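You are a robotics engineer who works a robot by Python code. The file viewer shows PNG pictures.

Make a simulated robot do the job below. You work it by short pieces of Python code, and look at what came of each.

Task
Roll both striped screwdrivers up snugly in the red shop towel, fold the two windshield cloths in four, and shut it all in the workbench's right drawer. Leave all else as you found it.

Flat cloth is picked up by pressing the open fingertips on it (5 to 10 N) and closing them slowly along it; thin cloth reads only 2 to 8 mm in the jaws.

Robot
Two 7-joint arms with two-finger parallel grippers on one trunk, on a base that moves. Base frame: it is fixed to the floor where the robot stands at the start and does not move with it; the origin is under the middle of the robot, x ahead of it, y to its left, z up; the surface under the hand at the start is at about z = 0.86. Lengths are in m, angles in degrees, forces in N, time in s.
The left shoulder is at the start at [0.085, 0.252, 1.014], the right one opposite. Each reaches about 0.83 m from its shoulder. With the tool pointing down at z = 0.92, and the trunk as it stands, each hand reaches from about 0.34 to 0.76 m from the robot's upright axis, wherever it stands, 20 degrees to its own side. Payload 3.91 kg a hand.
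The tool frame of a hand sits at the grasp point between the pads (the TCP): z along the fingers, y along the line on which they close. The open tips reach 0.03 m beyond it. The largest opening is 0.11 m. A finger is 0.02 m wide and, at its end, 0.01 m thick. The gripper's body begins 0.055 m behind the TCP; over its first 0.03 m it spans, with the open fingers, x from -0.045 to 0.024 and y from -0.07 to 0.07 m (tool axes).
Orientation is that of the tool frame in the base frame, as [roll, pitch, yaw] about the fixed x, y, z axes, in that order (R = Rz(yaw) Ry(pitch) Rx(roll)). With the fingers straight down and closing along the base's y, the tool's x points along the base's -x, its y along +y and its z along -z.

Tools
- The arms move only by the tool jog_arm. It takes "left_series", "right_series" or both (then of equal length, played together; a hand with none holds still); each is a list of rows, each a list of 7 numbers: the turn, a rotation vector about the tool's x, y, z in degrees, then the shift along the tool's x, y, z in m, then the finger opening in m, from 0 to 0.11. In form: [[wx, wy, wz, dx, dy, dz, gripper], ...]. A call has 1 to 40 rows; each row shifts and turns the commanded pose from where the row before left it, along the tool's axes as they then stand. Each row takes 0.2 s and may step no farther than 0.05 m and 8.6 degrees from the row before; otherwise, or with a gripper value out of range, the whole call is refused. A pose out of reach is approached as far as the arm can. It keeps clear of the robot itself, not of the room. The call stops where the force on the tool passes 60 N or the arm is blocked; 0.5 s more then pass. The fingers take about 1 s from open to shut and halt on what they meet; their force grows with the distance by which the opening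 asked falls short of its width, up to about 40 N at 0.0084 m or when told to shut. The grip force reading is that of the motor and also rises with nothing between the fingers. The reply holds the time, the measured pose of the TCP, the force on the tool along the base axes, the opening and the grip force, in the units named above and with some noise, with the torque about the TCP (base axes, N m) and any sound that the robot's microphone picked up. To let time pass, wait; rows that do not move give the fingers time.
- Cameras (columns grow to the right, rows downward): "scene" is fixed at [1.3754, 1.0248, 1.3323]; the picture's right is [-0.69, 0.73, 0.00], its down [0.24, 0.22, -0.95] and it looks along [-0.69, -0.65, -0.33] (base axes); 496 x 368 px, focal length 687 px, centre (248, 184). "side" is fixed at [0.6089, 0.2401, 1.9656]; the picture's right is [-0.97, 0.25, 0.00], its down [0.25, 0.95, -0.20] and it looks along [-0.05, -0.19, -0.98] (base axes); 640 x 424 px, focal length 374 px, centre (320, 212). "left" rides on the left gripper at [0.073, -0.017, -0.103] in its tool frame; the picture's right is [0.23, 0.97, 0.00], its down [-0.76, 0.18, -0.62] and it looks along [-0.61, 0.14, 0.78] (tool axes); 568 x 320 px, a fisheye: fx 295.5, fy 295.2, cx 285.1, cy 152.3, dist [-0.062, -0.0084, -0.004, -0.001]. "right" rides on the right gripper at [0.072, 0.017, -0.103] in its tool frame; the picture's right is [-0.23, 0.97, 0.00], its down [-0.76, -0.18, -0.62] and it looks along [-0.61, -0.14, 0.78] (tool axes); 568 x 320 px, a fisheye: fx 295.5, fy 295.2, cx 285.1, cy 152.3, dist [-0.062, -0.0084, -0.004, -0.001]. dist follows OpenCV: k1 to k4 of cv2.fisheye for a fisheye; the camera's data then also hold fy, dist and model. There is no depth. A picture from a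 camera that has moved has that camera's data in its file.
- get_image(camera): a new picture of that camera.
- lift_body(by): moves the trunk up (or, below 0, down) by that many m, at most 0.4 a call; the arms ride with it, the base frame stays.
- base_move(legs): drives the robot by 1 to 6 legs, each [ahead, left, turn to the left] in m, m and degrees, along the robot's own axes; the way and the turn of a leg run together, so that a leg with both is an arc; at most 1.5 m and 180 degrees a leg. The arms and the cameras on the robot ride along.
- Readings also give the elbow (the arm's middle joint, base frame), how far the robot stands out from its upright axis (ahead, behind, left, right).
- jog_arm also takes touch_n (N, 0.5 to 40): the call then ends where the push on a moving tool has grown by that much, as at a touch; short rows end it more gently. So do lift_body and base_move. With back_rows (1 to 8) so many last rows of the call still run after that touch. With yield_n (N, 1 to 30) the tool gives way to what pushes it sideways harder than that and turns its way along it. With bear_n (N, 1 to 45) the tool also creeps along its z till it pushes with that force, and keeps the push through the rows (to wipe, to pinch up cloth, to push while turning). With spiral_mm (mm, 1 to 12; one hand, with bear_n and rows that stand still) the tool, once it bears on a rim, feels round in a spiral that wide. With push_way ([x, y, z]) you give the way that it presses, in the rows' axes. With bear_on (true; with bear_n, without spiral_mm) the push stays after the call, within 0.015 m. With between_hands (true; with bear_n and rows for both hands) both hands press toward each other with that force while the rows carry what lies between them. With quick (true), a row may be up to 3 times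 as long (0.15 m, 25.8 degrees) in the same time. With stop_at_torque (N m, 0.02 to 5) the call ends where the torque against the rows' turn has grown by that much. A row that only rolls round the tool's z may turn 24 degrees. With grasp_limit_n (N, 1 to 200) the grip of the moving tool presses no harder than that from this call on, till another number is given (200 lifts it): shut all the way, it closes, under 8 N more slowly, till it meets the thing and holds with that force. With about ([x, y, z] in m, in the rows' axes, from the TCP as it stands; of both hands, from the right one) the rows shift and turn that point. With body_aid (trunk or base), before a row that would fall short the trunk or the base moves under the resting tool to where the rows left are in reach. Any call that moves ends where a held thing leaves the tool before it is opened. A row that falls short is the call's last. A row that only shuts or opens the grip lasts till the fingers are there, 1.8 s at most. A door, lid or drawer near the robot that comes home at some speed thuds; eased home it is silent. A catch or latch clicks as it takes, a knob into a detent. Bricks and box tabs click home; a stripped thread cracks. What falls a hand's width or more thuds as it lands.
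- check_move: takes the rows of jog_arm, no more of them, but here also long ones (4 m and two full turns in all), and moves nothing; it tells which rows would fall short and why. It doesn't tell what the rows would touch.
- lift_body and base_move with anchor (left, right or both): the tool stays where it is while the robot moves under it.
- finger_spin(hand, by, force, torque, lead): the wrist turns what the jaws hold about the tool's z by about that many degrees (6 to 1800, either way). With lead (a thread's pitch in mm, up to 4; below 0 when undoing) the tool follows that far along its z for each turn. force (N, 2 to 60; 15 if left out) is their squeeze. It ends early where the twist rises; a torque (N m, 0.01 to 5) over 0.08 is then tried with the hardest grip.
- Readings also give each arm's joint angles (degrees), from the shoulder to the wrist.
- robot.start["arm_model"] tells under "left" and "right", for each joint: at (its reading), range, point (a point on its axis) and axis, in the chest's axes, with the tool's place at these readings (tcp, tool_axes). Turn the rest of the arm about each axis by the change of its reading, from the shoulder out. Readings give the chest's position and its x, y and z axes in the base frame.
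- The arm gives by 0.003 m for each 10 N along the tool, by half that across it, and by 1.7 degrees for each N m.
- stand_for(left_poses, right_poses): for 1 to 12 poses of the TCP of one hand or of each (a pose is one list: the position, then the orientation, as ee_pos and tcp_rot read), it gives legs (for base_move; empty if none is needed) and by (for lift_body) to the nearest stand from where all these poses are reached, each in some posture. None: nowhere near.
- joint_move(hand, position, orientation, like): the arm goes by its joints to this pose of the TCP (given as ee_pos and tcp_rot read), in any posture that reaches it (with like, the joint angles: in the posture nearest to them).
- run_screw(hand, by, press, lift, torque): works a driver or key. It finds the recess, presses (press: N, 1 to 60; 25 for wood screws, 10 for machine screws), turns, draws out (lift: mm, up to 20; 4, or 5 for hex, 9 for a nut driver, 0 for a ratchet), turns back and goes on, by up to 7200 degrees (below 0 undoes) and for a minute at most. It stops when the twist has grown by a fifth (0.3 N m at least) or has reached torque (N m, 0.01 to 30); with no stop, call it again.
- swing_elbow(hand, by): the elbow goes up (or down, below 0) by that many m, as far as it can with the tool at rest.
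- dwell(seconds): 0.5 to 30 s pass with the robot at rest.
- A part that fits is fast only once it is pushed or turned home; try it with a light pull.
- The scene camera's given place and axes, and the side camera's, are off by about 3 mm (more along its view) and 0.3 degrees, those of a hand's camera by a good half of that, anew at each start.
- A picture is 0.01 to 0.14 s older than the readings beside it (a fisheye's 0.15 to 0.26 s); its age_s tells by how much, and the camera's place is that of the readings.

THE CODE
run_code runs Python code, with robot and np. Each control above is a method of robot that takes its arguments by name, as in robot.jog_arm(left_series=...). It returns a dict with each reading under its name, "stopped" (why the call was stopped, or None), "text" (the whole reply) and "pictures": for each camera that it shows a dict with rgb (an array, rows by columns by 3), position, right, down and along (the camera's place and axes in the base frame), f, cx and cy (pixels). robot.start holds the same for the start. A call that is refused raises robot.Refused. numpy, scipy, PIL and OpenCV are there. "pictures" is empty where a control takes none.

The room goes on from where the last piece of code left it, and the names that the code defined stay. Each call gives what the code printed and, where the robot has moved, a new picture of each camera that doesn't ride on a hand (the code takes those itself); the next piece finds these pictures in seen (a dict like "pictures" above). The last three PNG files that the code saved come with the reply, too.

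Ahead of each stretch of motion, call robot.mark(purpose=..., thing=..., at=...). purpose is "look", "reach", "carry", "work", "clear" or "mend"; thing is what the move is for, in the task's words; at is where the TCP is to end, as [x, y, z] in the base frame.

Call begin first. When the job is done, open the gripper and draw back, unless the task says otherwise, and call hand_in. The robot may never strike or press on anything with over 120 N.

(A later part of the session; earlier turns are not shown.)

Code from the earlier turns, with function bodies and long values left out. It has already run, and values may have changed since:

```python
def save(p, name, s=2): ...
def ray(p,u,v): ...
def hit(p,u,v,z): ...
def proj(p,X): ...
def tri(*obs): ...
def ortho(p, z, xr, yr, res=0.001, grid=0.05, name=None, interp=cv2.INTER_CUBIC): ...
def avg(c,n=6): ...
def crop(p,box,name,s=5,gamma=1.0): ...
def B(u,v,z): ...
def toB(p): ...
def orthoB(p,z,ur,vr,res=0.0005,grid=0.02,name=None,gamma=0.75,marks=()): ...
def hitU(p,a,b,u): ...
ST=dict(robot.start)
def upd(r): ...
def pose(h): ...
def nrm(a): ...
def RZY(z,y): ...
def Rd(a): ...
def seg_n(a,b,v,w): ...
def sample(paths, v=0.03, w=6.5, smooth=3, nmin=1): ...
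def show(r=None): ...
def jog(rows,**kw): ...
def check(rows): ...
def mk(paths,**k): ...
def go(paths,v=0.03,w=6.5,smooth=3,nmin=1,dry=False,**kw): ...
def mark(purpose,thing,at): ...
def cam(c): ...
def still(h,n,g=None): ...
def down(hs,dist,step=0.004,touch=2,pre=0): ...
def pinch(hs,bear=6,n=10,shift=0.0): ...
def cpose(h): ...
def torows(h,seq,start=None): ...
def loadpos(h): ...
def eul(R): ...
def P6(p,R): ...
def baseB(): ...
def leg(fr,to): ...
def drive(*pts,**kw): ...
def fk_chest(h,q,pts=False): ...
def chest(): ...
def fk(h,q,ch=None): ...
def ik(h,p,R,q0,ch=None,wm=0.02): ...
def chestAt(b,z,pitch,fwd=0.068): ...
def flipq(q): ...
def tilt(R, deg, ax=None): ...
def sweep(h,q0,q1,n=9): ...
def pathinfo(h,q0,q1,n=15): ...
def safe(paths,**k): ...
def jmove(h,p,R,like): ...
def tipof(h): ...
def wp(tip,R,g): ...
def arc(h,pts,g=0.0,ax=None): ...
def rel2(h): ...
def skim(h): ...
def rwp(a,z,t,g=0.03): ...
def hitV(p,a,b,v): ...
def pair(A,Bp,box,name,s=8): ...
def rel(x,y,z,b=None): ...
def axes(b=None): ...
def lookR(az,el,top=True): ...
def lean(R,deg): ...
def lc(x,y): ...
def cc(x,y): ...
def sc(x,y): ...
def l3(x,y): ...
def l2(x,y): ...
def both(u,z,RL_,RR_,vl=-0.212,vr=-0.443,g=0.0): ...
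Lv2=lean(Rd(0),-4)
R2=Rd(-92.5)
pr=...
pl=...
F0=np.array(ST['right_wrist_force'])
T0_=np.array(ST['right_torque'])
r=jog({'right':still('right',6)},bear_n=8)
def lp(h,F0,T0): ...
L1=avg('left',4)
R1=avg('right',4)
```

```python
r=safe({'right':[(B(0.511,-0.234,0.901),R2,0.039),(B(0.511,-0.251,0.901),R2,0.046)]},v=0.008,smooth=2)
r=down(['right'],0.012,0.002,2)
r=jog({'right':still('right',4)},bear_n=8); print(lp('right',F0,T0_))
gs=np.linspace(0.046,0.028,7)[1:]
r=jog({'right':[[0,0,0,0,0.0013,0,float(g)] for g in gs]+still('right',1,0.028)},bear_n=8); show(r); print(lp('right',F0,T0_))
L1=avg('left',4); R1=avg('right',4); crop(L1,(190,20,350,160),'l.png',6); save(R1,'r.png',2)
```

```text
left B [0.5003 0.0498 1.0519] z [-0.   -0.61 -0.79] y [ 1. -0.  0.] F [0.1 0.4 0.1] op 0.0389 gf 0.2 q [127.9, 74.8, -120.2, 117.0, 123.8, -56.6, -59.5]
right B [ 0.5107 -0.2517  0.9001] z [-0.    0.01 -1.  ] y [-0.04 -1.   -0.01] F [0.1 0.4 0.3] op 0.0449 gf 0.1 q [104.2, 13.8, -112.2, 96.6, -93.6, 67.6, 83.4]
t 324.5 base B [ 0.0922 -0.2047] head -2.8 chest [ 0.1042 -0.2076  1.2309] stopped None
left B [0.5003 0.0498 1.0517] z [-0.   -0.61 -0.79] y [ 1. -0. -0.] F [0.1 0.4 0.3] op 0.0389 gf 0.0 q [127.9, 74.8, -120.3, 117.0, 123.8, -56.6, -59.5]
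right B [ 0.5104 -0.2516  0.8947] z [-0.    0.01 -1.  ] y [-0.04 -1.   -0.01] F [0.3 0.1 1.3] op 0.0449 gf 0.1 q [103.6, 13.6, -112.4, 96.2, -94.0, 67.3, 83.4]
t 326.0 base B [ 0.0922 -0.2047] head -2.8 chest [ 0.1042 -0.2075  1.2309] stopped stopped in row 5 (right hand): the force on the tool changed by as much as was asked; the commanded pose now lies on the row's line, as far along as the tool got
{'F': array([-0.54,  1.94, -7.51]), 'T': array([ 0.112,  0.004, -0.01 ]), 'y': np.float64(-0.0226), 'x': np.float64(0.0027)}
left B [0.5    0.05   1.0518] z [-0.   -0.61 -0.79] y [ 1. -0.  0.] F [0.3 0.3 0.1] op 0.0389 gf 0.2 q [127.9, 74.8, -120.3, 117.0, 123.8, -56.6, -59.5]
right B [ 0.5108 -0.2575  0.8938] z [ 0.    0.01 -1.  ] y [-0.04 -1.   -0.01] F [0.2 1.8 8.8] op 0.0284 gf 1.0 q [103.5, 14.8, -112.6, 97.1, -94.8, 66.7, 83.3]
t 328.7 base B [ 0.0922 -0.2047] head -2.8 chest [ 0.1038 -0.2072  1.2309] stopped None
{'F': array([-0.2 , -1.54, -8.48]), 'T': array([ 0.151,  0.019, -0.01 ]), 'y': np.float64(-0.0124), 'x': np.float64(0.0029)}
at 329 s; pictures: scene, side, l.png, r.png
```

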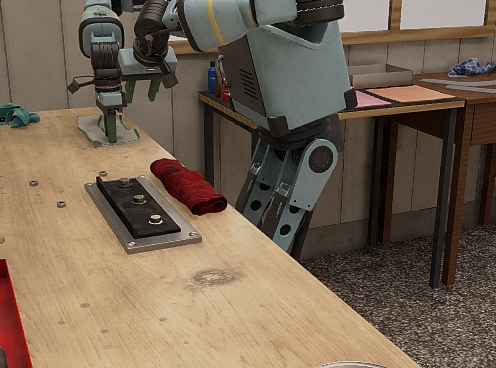

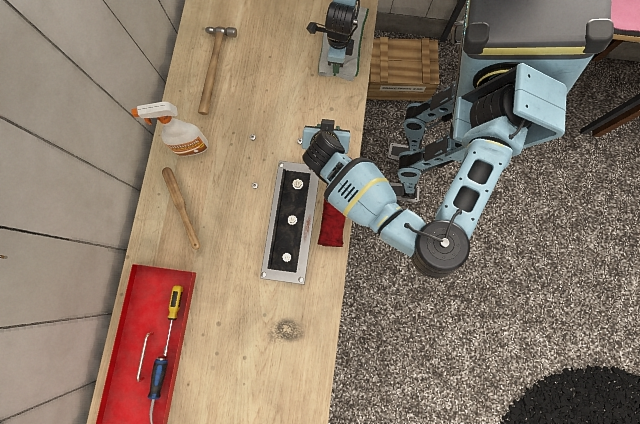

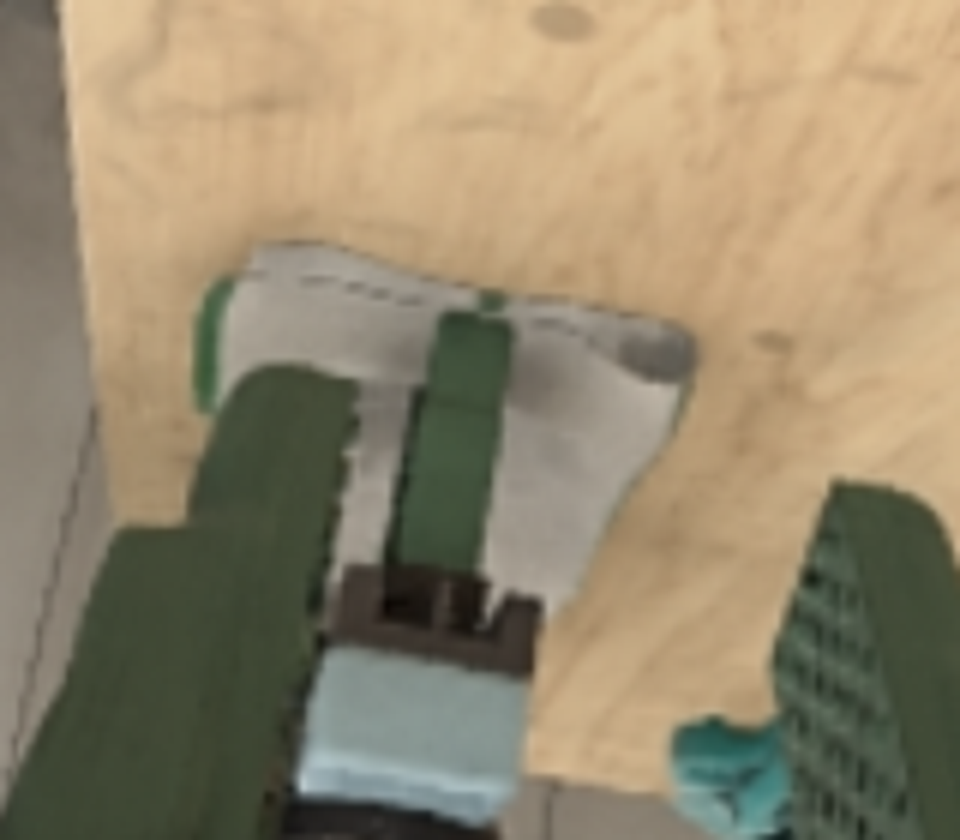

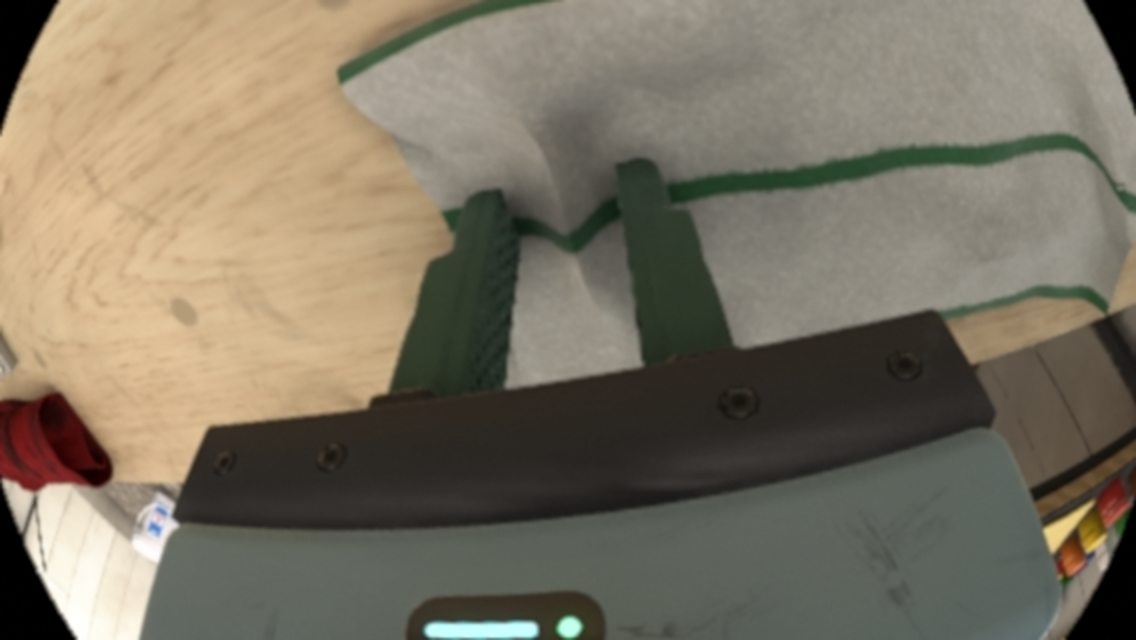

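```python
mark('work','white windshield cloth (pinch both layers)',B(0.511,-0.27,0.894))
r=pinch(['right'],7,7,shift=0.012)
mark('work','white windshield cloth (second fold)',B(0.50,-0.425,0.90))
vt=toB(tipof('right'))[1]
r=safe({'right':[wp(B(0.511,vt-0.003,0.882),R2,0),wp(B(0.51,vt-0.018,0.908),R2,0)]},v=0.012,smooth=2)
L1=avg('left',4); R1=avg('right',4); C1=avg('scene',4); S1=avg('side',4)
crop(L1,(190,20,350,160),'l.png',6); save(R1,'r.png',2)
orthoB(S1,0.864,(0.38,0.62),(-0.52,-0.16),res=0.0004,grid=0.02,name='s.png',gamma=0.9)
```

```text
left B [0.5001 0.0501 1.0517] z [-0.   -0.61 -0.79] y [ 1. -0.  0.] F [0.1 0.4 0.3] op 0.0389 gf 0.0 q [127.9, 74.8, -120.3, 117.0, 123.8, -56.6, -59.5]
right B [ 0.5101 -0.2698  0.8938] z [ 0.    0.01 -1.  ] y [-0.04 -1.   -0.01] F [0.3 2.5 6.9] op 0.0026 gf 10.4 q [103.8, 16.7, -112.9, 98.5, -95.2, 66.7, 82.8]
t 330.9 base B [ 0.0922 -0.2047] head -2.8 chest [ 0.104  -0.2072  1.2309] stopped None
left B [0.5004 0.0498 1.0519] z [-0.   -0.61 -0.79] y [ 1. -0.  0.] F [-0.   0.6  0.3] op 0.0389 gf 0.1 q [127.9, 74.8, -120.2, 117.0, 123.9, -56.6, -59.5]
right B [ 0.5098 -0.2884  0.9379] z [-0. -0. -1.] y [-0.04 -1.    0.  ] F [0.4 0.2 0.1] op 0.0026 gf 10.2 q [108.3, 20.6, -110.5, 103.0, -91.5, 70.6, 81.8]
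t 332.4 base B [ 0.0922 -0.2047] head -2.8 chest [ 0.1042 -0.2076  1.2309] stopped None
at 332 s; pictures: scene, side, l.png, r.png, s.png
```

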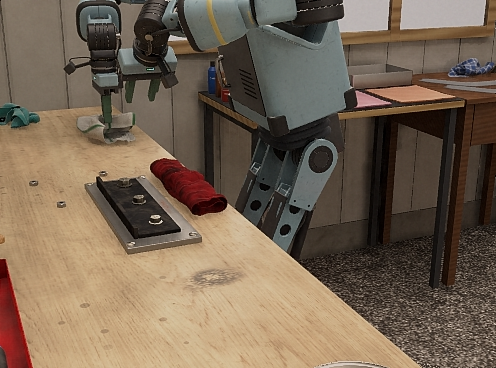

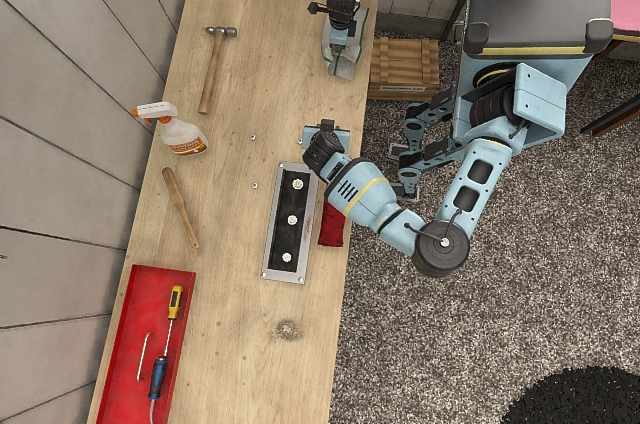

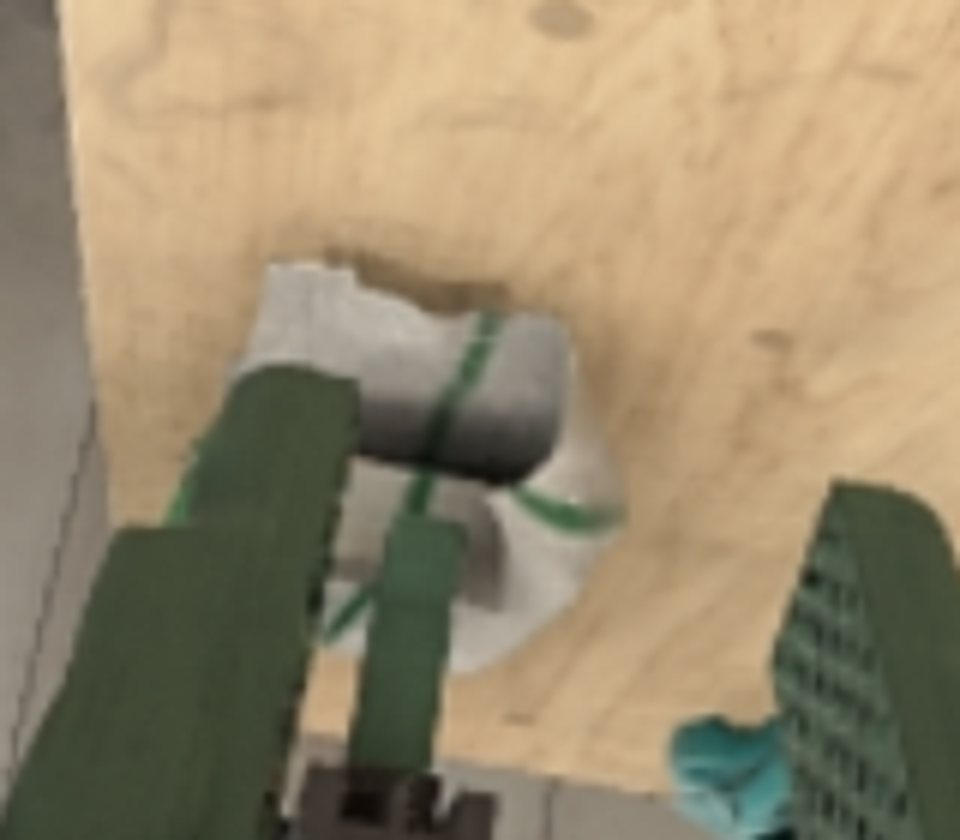

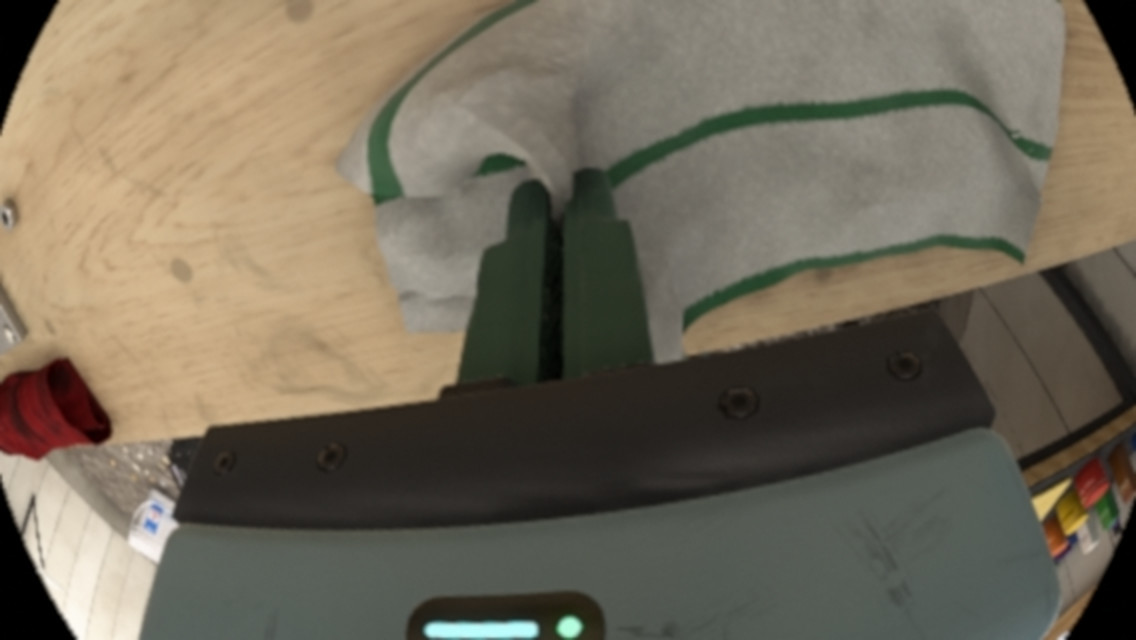

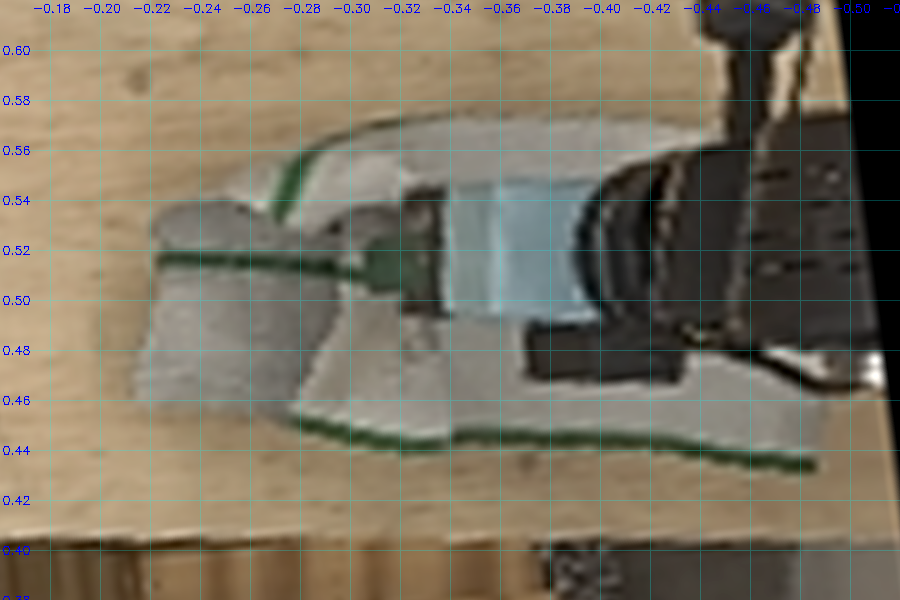

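```python
mark('mend','white windshield cloth, left end (only one layer caught)',B(0.511,-0.248,0.90))
r=safe({'right':[wp(B(0.511,-0.276,0.885),R2,0),wp(B(0.511,-0.272,0.8695),R2,0)]},v=0.010,smooth=2)
r=safe({'right':[wp(B(0.511,-0.248,0.8705),R2,0.05)]},v=0.005,smooth=2)
L1=avg('left',4); R1=avg('right',6)
crop(L1,(190,20,350,160),'l.png',6); save(R1,'r.png',2)
orthoB(R1,0.865,(0.43,0.58),(-0.33,-0.17),res=0.0002,grid=0.01,name='r0.png',gamma=1.0)
```

```text
left B [0.5005 0.0498 1.0517] z [-0.   -0.61 -0.79] y [ 1. -0. -0.] F [0.1 0.3 0.1] op 0.0389 gf 0.0 q [127.9, 74.8, -120.2, 117.0, 123.8, -56.6, -59.5]
right B [ 0.5108 -0.2725  0.8985] z [ 0.   -0.01 -1.  ] y [-0.04 -1.    0.01] F [0.5 0.4 0.3] op 0.0026 gf 9.7 q [104.0, 16.8, -112.3, 98.8, -95.2, 68.2, 83.0]
t 333.9 base B [ 0.0922 -0.2047] head -2.8 chest [ 0.1044 -0.2075  1.2309] stopped None
left B [0.5004 0.0499 1.0517] z [-0.   -0.61 -0.79] y [ 1. -0. -0.] F [0.3 0.8 0.3] op 0.0389 gf 0.1 q [127.9, 74.8, -120.3, 117.0, 123.8, -56.6, -59.5]
right B [ 0.5112 -0.248   0.9006] z [-0. -0. -1.] y [-0.04 -1.    0.  ] F [0.4 0.2 0.2] op 0.0498 gf 0.0 q [103.4, 13.4, -111.1, 96.1, -94.4, 68.8, 83.6]
t 335.4 base B [ 0.0922 -0.2047] head -2.8 chest [ 0.1043 -0.2075  1.2309] stopped None
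at 335 s; pictures: scene, side, l.png, r.png, r0.png
```

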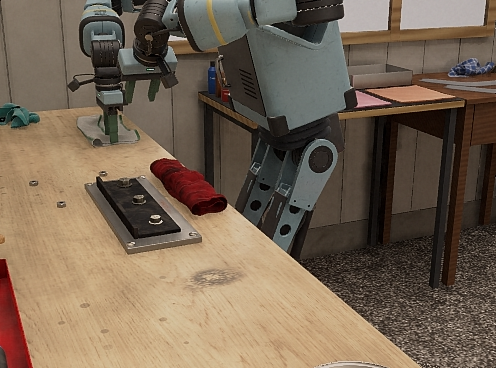

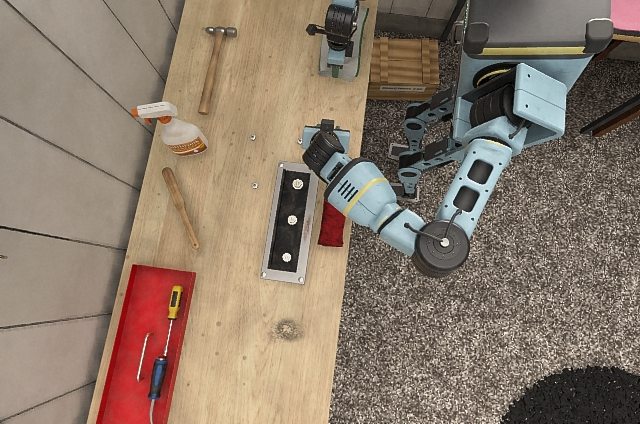

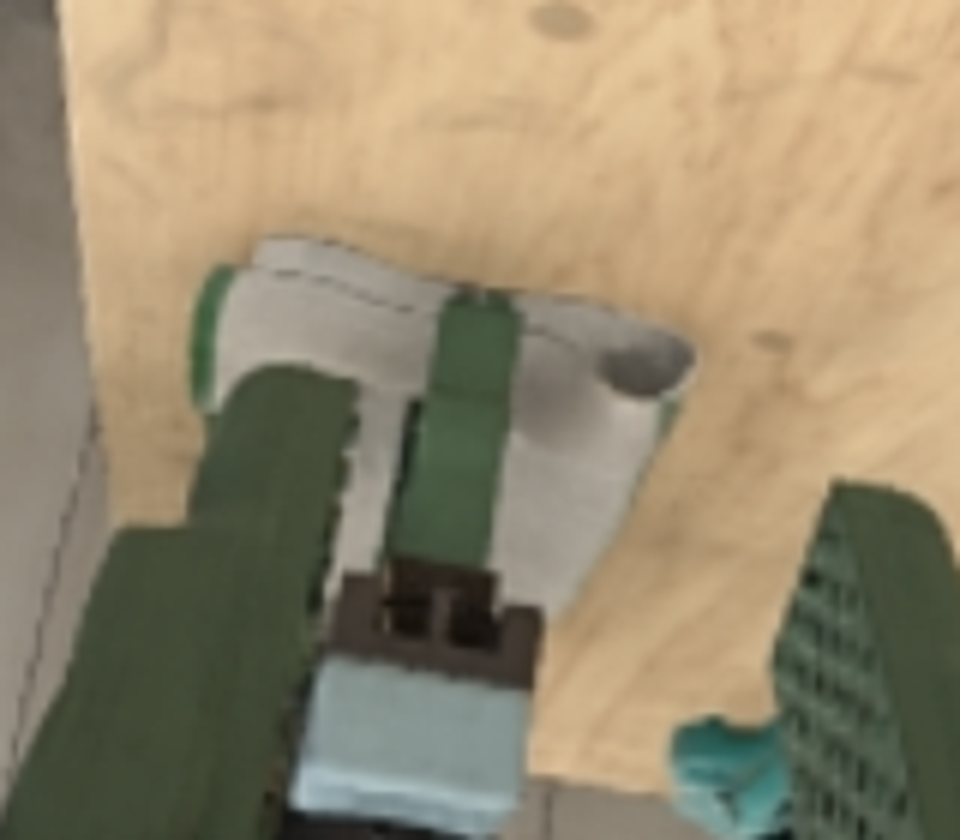

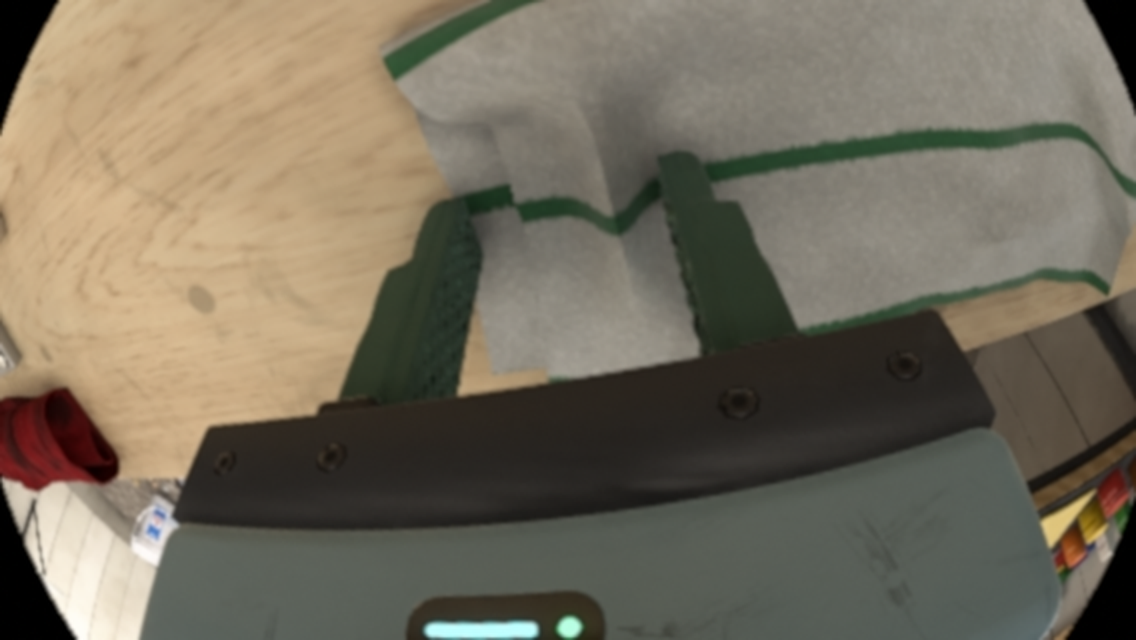

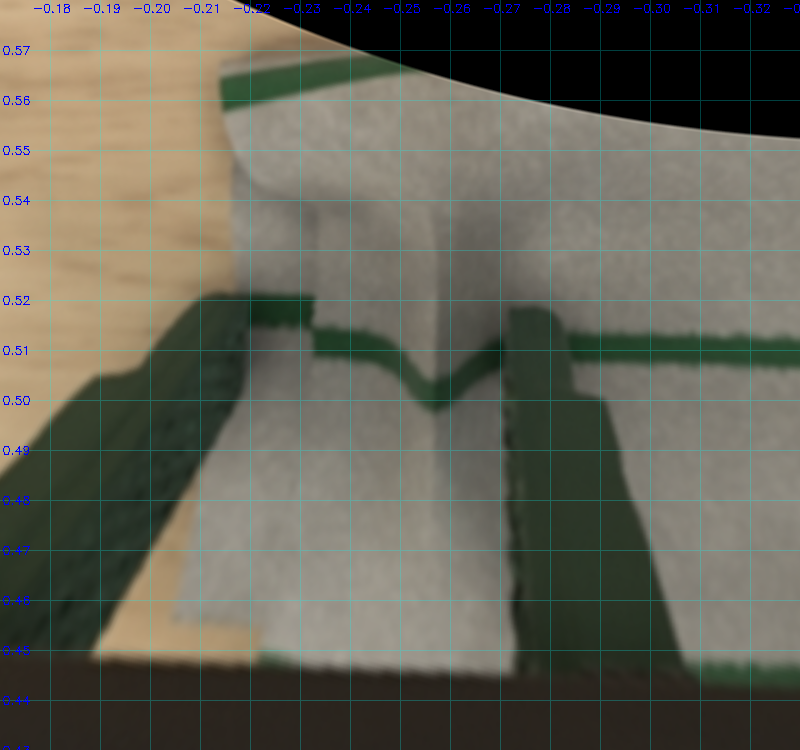

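```python
r=safe({'right':[(B(0.511,-0.2515,0.899),R2,0.05)]},v=0.008,smooth=2)
r=down(['right'],0.012,0.002,2)
r=jog({'right':still('right',4)},bear_n=8); print(lp('right',F0,T0_))
gs=np.linspace(0.05,0.026,9)[1:]
r=jog({'right':[[0,0,0,0,0.0014,0,float(g)] for g in gs]+still('right',1,0.026)},bear_n=8); show(r); print(lp('right',F0,T0_))
L1=avg('left',4); R1=avg('right',4); crop(L1,(190,20,350,160),'l.png',6); save(R1,'r.png',2)
```

```text
left B [0.5004 0.0499 1.0516] z [-0.   -0.61 -0.79] y [ 1. -0. -0.] F [0.3 0.3 0.3] op 0.0389 gf 0.0 q [127.9, 74.8, -120.3, 117.0, 123.8, -56.6, -59.5]
right B [ 0.511  -0.2514  0.8983] z [-0. -0. -1.] y [-0.04 -1.    0.  ] F [0.4 0.2 0.2] op 0.0498 gf 0.0 q [103.2, 13.9, -111.3, 96.5, -94.7, 68.6, 83.6]
t 336.3 base B [ 0.0922 -0.2047] head -2.8 chest [ 0.1043 -0.2074  1.2309] stopped None
left B [0.5003 0.0498 1.0516] z [-0.   -0.61 -0.79] y [ 1. -0. -0.] F [0.3 0.3 0.2] op 0.0389 gf 0.1 q [127.9, 74.8, -120.3, 117.0, 123.8, -56.6, -59.5]
right B [ 0.5111 -0.2514  0.8935] z [-0. -0. -1.] y [-0.04 -1.    0.  ] F [0.4 0.1 1. ] op 0.0498 gf 0.1 q [102.7, 13.7, -111.5, 96.0, -95.1, 68.3, 83.5]
t 337.7 base B [ 0.0922 -0.2047] head -2.8 chest [ 0.1042 -0.2076  1.2309] stopped stopped in row 5 (right hand): the force on the tool changed by as much as was asked; the commanded pose now lies on the row's line, as far along as the tool got
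{'F': array([-0.68,  1.65, -7.9 ]), 'T': array([-0.062, -0.016, -0.   ]), 'y': np.float64(0.0016), 'x': np.float64(0.0006)}
left B [0.5    0.0502 1.0518] z [-0.   -0.61 -0.79] y [ 1. -0.  0.] F [0.2 0.5 0.2] op 0.0389 gf 0.1 q [127.9, 74.8, -120.3, 117.0, 123.8, -56.6, -59.5]
right B [ 0.5109 -0.2603  0.8934] z [ 0.01  0.   -1.  ] y [-0.05 -1.   -0.  ] F [1.3 2.2 8.3] op 0.0251 gf 0.0 q [102.8, 15.3, -111.7, 97.4, -95.9, 67.9, 83.6]
t 340.6 base B [ 0.0922 -0.2047] head -2.8 chest [ 0.1039 -0.2072  1.2309] stopped None
{'F': array([ 0.82, -1.93, -7.99]), 'T': array([-0.022, -0.001, -0.01 ]), 'y': np.float64(0.01), 'x': np.float64(-0.0032)}
at 341 s; pictures: scene, side, l.png, r.png
```

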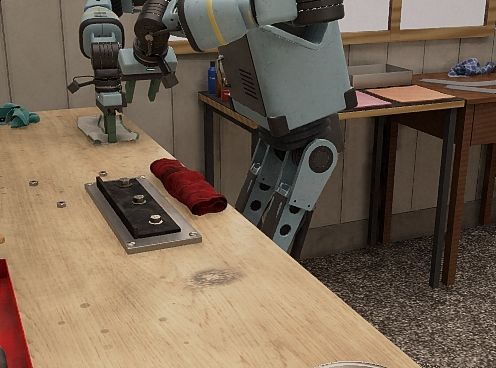

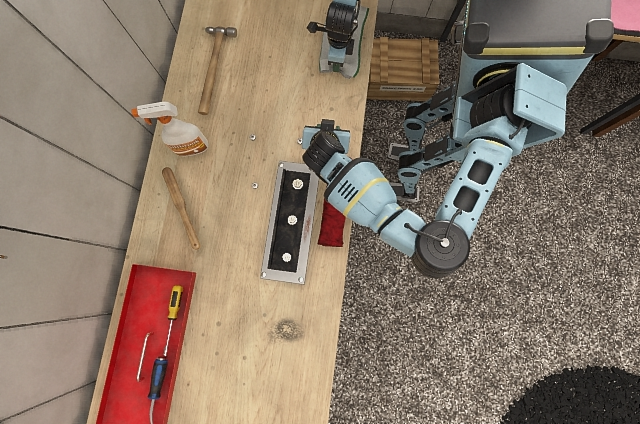

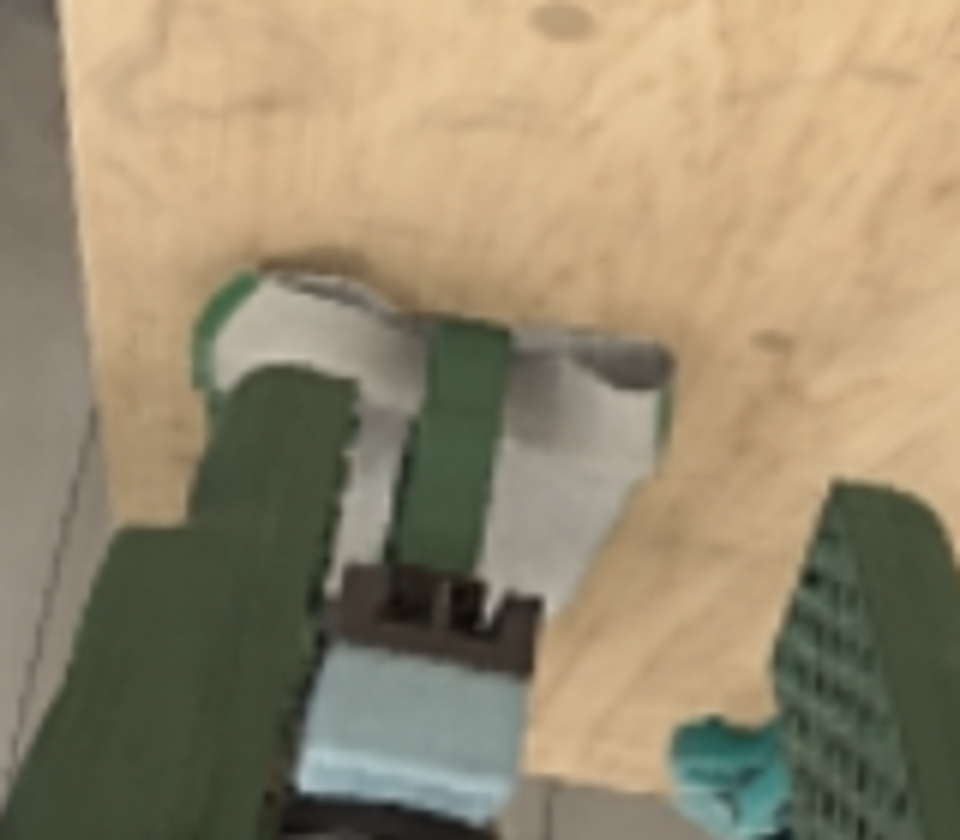

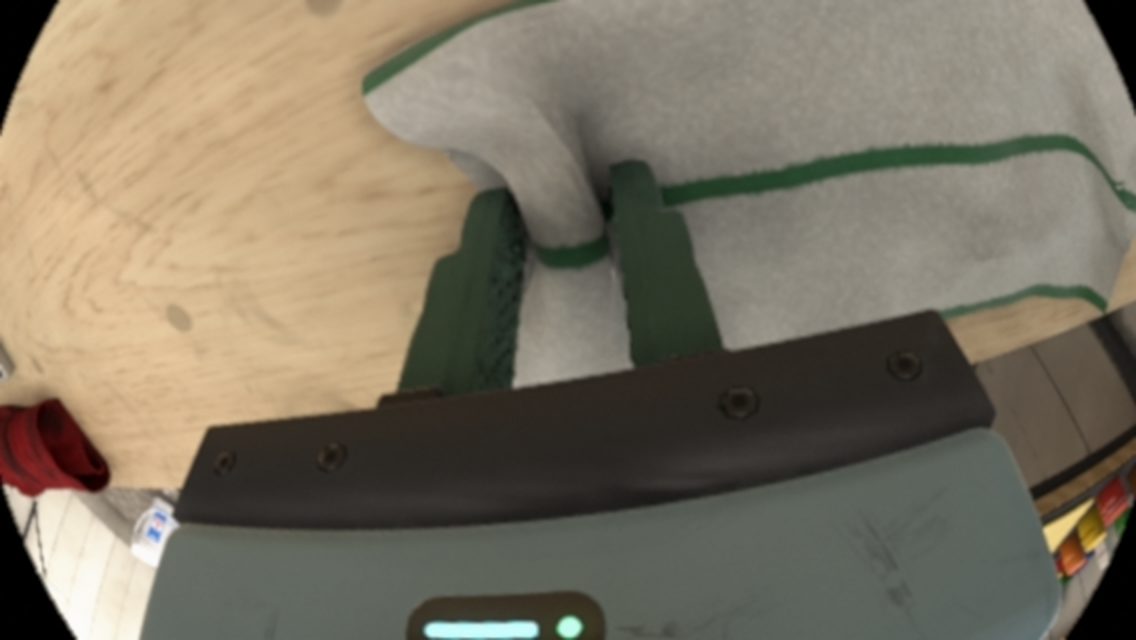

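```python
mark('work','white windshield cloth (pinch both layers)',B(0.511,-0.272,0.894))
r=jog({'right':[[0,0,0,0,0.002,0,g] for g in (0.022,0.018,0.014,0.009,0.0)]+still('right',3,0.0)},bear_n=7); show(r)
mark('work','white windshield cloth (second fold)',B(0.50,-0.425,0.90))
vt=toB(tipof('right'))[1]
r=safe({'right':[wp(B(0.511,vt-0.003,0.882),R2,0),wp(B(0.51,vt-0.018,0.908),R2,0)]},v=0.012,smooth=2)
L1=avg('left',4); R1=avg('right',4); C1=avg('scene',4); S1=avg('side',4)
crop(L1,(190,20,350,160),'l.png',6); save(R1,'r.png',2)
orthoB(S1,0.864,(0.38,0.62),(-0.52,-0.16),res=0.0004,grid=0.02,name='s.png',gamma=0.9)
```

```text
left B [0.5003 0.0501 1.0516] z [-0.   -0.61 -0.79] y [ 1. -0. -0.] F [0.3 0.4 0. ] op 0.0389 gf 0.0 q [127.9, 74.8, -120.3, 117.0, 123.8, -56.6, -59.5]
right B [ 0.5102 -0.271   0.8933] z [ 0.    0.01 -1.  ] y [-0.04 -1.   -0.01] F [0.3 2.1 6.5] op 0.0033 gf 27.2 q [103.0, 17.1, -111.9, 98.7, -96.2, 67.6, 82.8]
t 342.4 base B [ 0.0922 -0.2047] head -2.8 chest [ 0.1041 -0.2073  1.2309] stopped None
left B [0.5004 0.0499 1.0518] z [-0.   -0.61 -0.79] y [ 1. -0. -0.] F [-0.1  0.4  0.2] op 0.0389 gf 0.0 q [127.9, 74.8, -120.2, 117.0, 123.9, -56.6, -59.5]
right B [ 0.51   -0.2895  0.9367] z [-0. -0. -1.] y [-0.04 -1.    0.  ] F [0.4 0.2 0.1] op 0.0033 gf 28.1 q [107.3, 21.1, -109.5, 103.1, -92.5, 71.4, 81.7]
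t 343.9 base B [ 0.0922 -0.2047] head -2.8 chest [ 0.1042 -0.2076  1.2309] stopped None
at 344 s; pictures: scene, side, l.png, r.png, s.png
```

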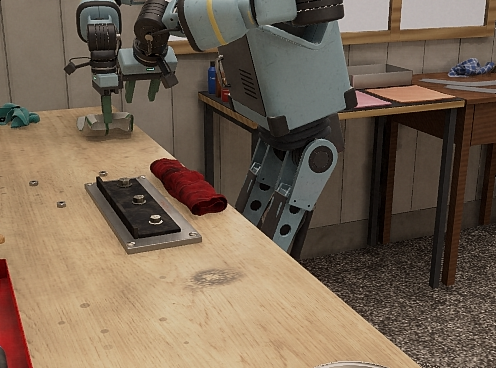

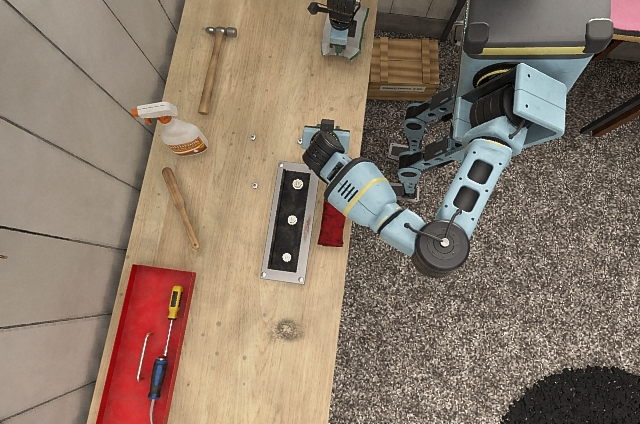

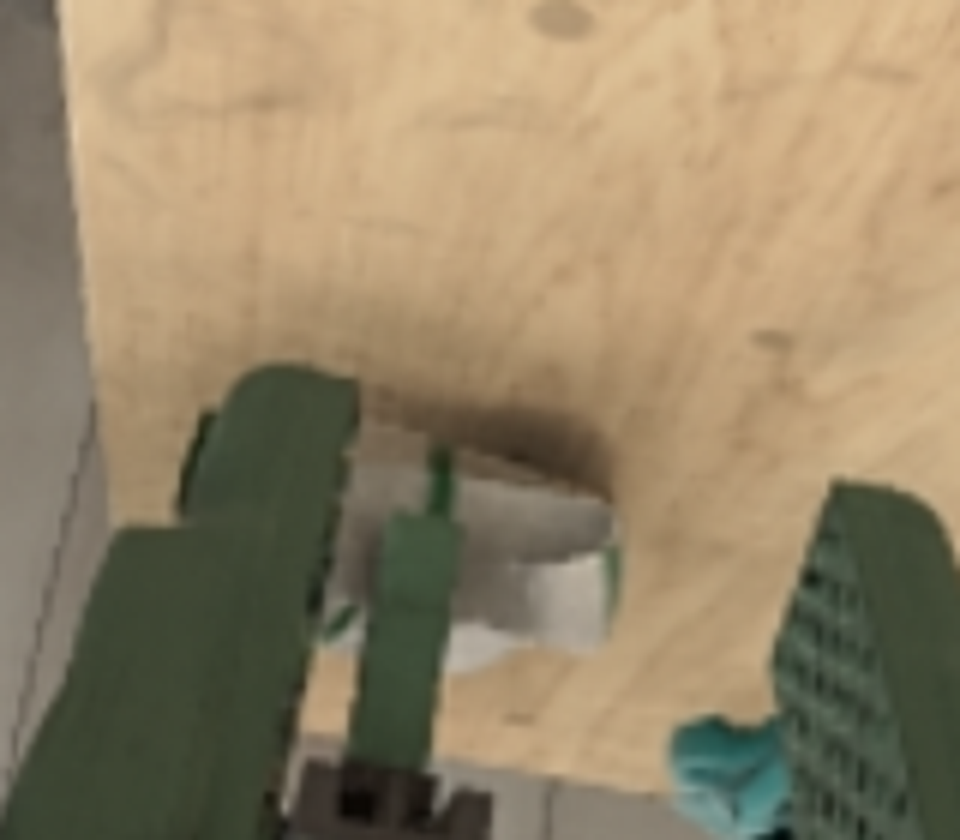

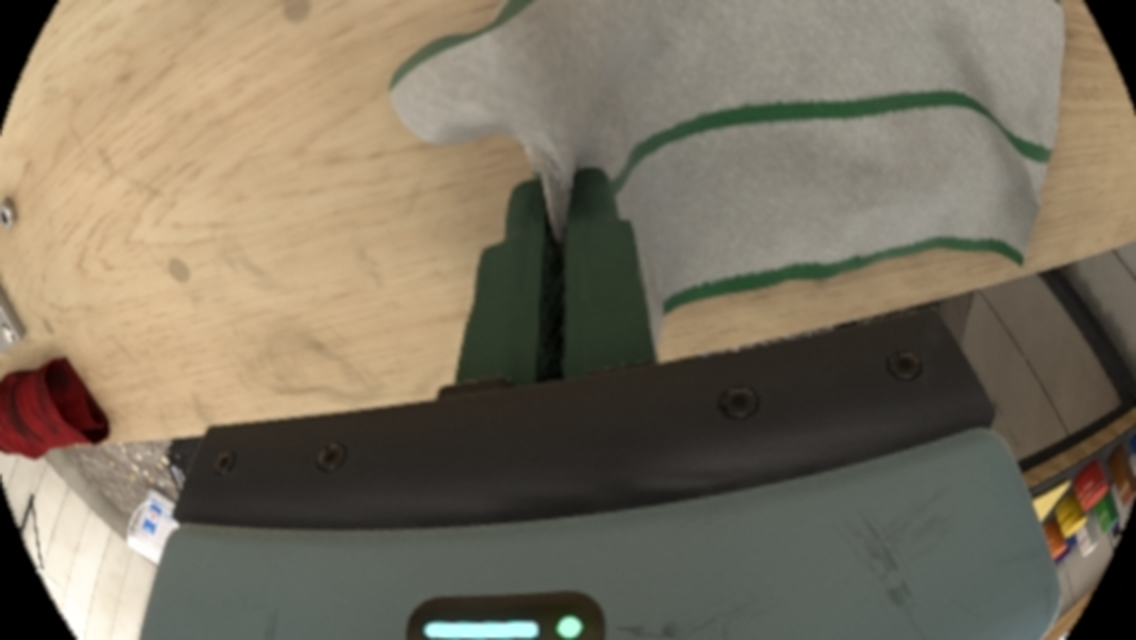

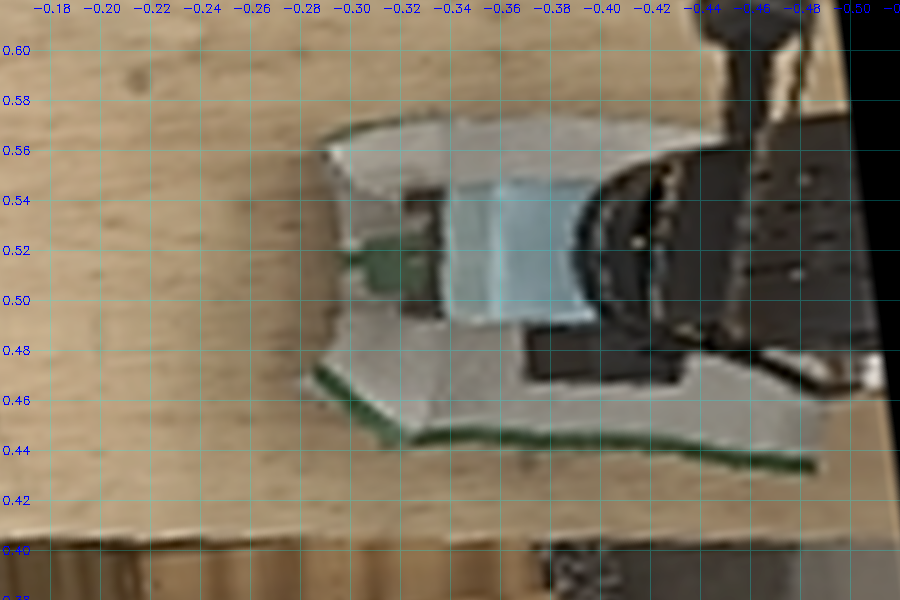

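```python
R3=Rd(-93.5)
pr=[wp(B(0.508,-0.322,0.926),lean(R3,5),0),wp(B(0.505,-0.358,0.928),lean(R3,15),0),wp(B(0.503,-0.39,0.912),lean(R3,25),0),wp(B(0.502,-0.407,0.888),lean(R3,30),0)]
r=safe({'right':pr},v=0.011,w=5,smooth=3)
L1=avg('left',4); R1=avg('right',4); C1=avg('scene',4); S1=avg('side',4)
crop(L1,(190,20,350,160),'l.png',6); save(R1,'r.png',2)
orthoB(S1,0.866,(0.38,0.62),(-0.52,-0.26),res=0.0003,grid=0.02,name='s.png',gamma=0.9)
```

```text
left B [0.5005 0.05   1.0516] z [-0.   -0.61 -0.79] y [ 1. -0. -0.] F [0.1 0.1 0.2] op 0.0389 gf 0.1 q [127.7, 74.7, -120.4, 116.9, 123.9, -56.5, -59.6]
right B [ 0.5011 -0.4225  0.913 ] z [ 0.    0.5  -0.87] y [-0.07 -0.86 -0.5 ] F [ 0.3 -0.2  0.5] op 0.0033 gf 27.0 q [95.2, 56.2, -103.8, 108.9, -79.5, 48.8, 44.6]
t 347.8 base B [ 0.0922 -0.2047] head -2.8 chest [ 0.1039 -0.2073  1.2317] stopped None
at 348 s; pictures: scene, side, l.png, r.png, s.png
```

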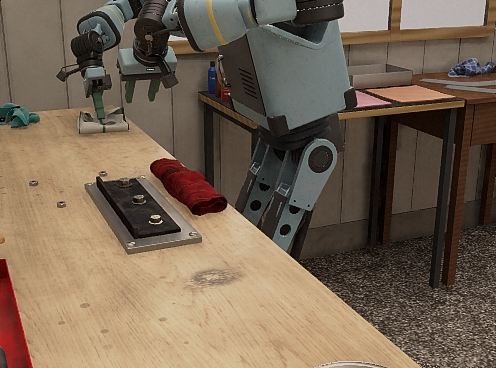

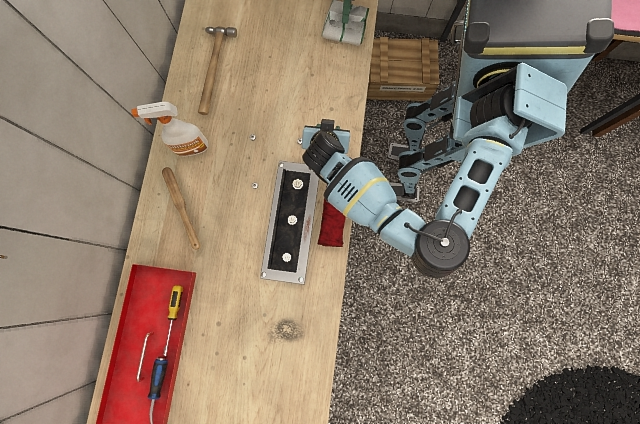

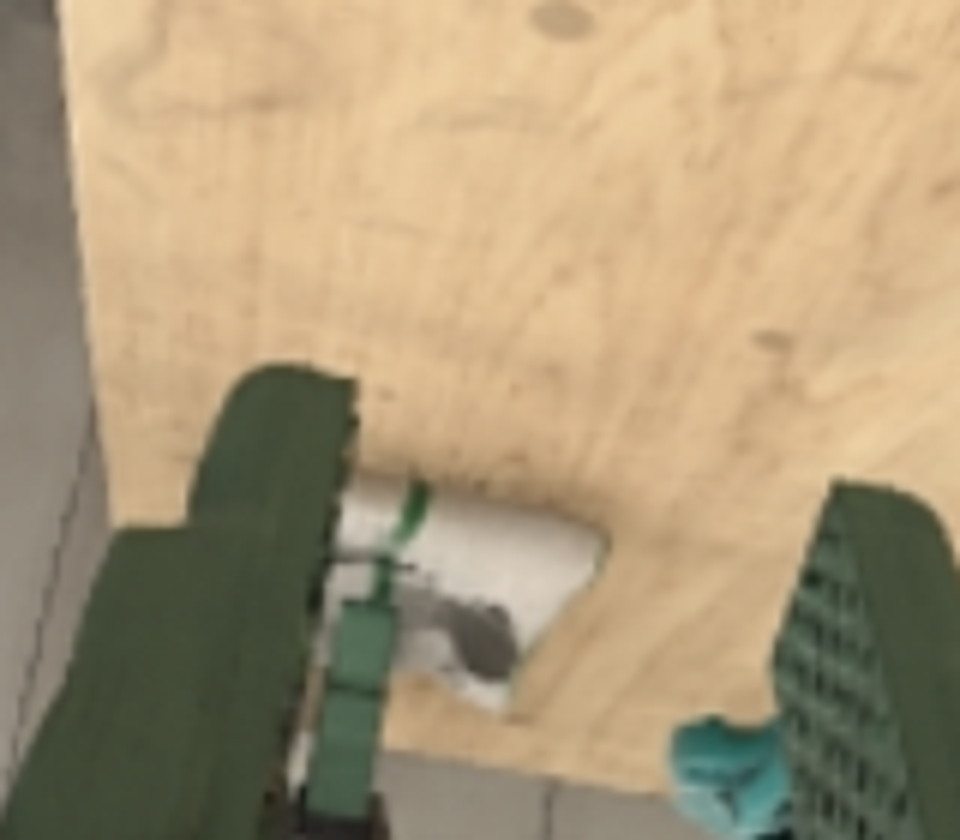

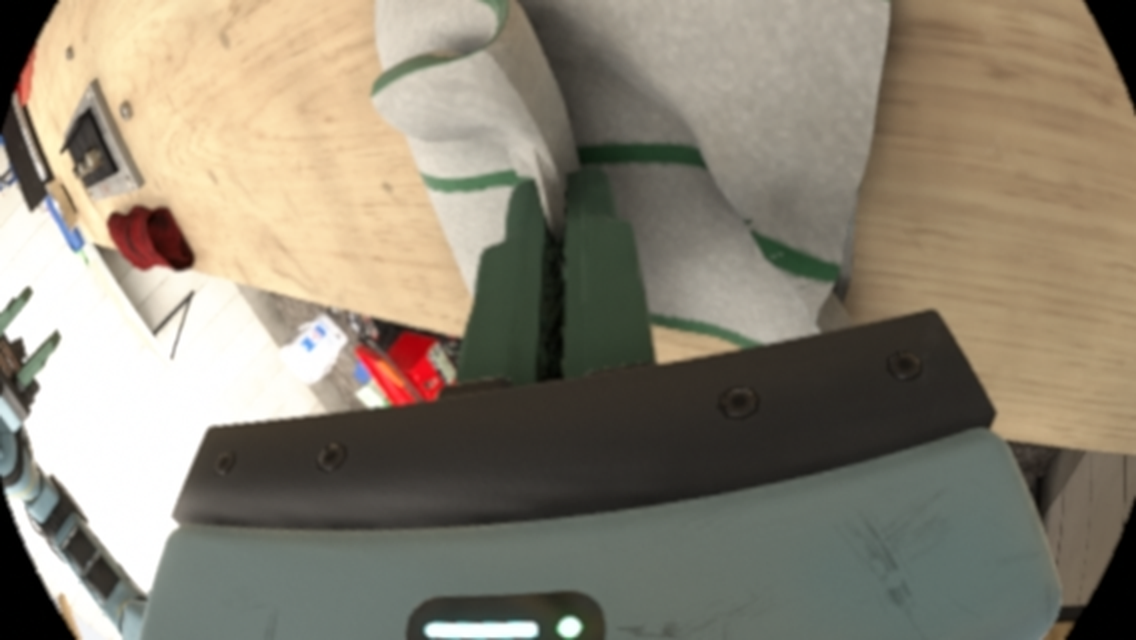

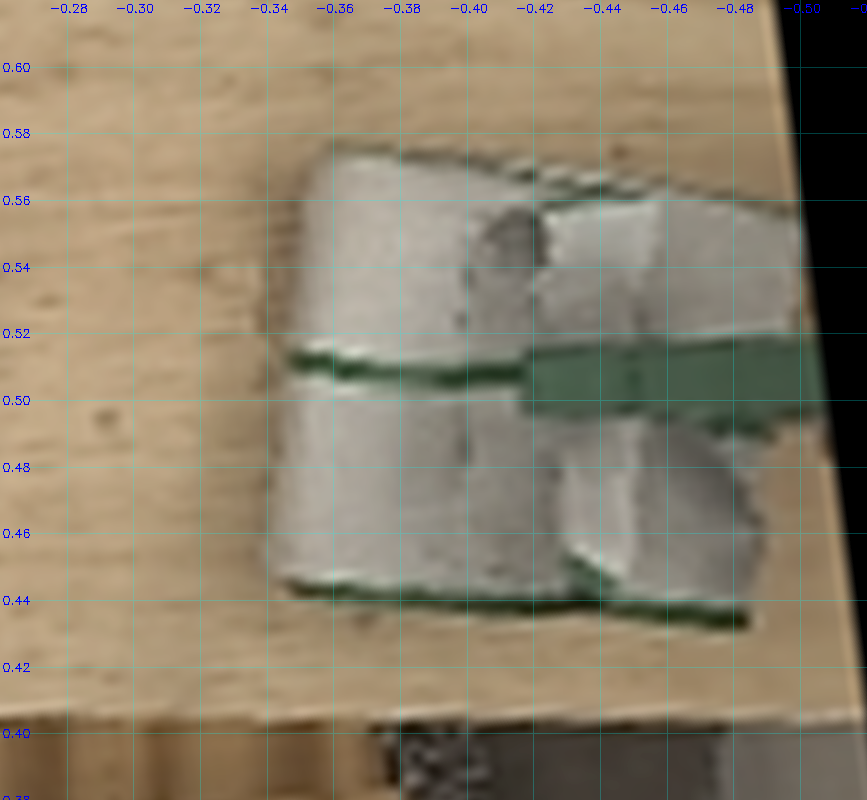

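```python
pr=[wp(B(0.5015,-0.417,0.876),lean(R3,25),0)]
r=safe({'right':pr},v=0.008,w=5,smooth=2)
mark('clear','white windshield cloth',B(0.50,-0.52,0.90))
pr=[wp(B(0.5015,-0.424,0.877),lean(R3,15),0.016),wp(B(0.501,-0.441,0.8715),lean(R3,0),0.048)]
r=safe({'right':pr},v=0.005,w=4,smooth=2)
L1=avg('left',4); R1=avg('right',4); C1=avg('scene',4); S1=avg('side',4)
crop(C1,(60,90,150,145),'c.png',10,0.8); save(R1,'r.png',2)
orthoB(S1,0.866,(0.38,0.62),(-0.52,-0.26),res=0.0003,grid=0.02,name='s.png',gamma=0.9)
```

```text
left B [0.5003 0.0498 1.0517] z [-0.   -0.61 -0.79] y [ 1. -0. -0.] F [0.1 0.1 0.1] op 0.0389 gf 0.2 q [127.7, 74.7, -120.4, 116.9, 123.9, -56.5, -59.6]
right B [ 0.5015 -0.4295  0.9044] z [-0.    0.42 -0.91] y [-0.06 -0.91 -0.42] F [0.6 0.3 0.9] op 0.0033 gf 27.9 q [96.5, 54.7, -105.6, 108.8, -84.2, 51.4, 48.5]
t 349.1 base B [ 0.0922 -0.2047] head -2.8 chest [ 0.1037 -0.2074  1.2317] stopped None
left B [0.5004 0.0499 1.0517] z [-0.   -0.61 -0.79] y [ 1. -0. -0.] F [0.  0.  0.1] op 0.0389 gf 0.2 q [127.8, 74.8, -120.3, 116.9, 123.9, -56.5, -59.6]
right B [ 0.5008 -0.4409  0.9006] z [ 0.    0.01 -1.  ] y [-0.06 -1.   -0.01] F [0.4 0.3 0.1] op 0.0479 gf 0.0 q [104.4, 44.7, -113.3, 110.9, -99.6, 67.6, 69.0]
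t 351.0 base B [ 0.0922 -0.2047] head -2.8 chest [ 0.1039 -0.2075  1.2314] stopped None
at 351 s; pictures: scene, side, c.png, r.png, s.png
```

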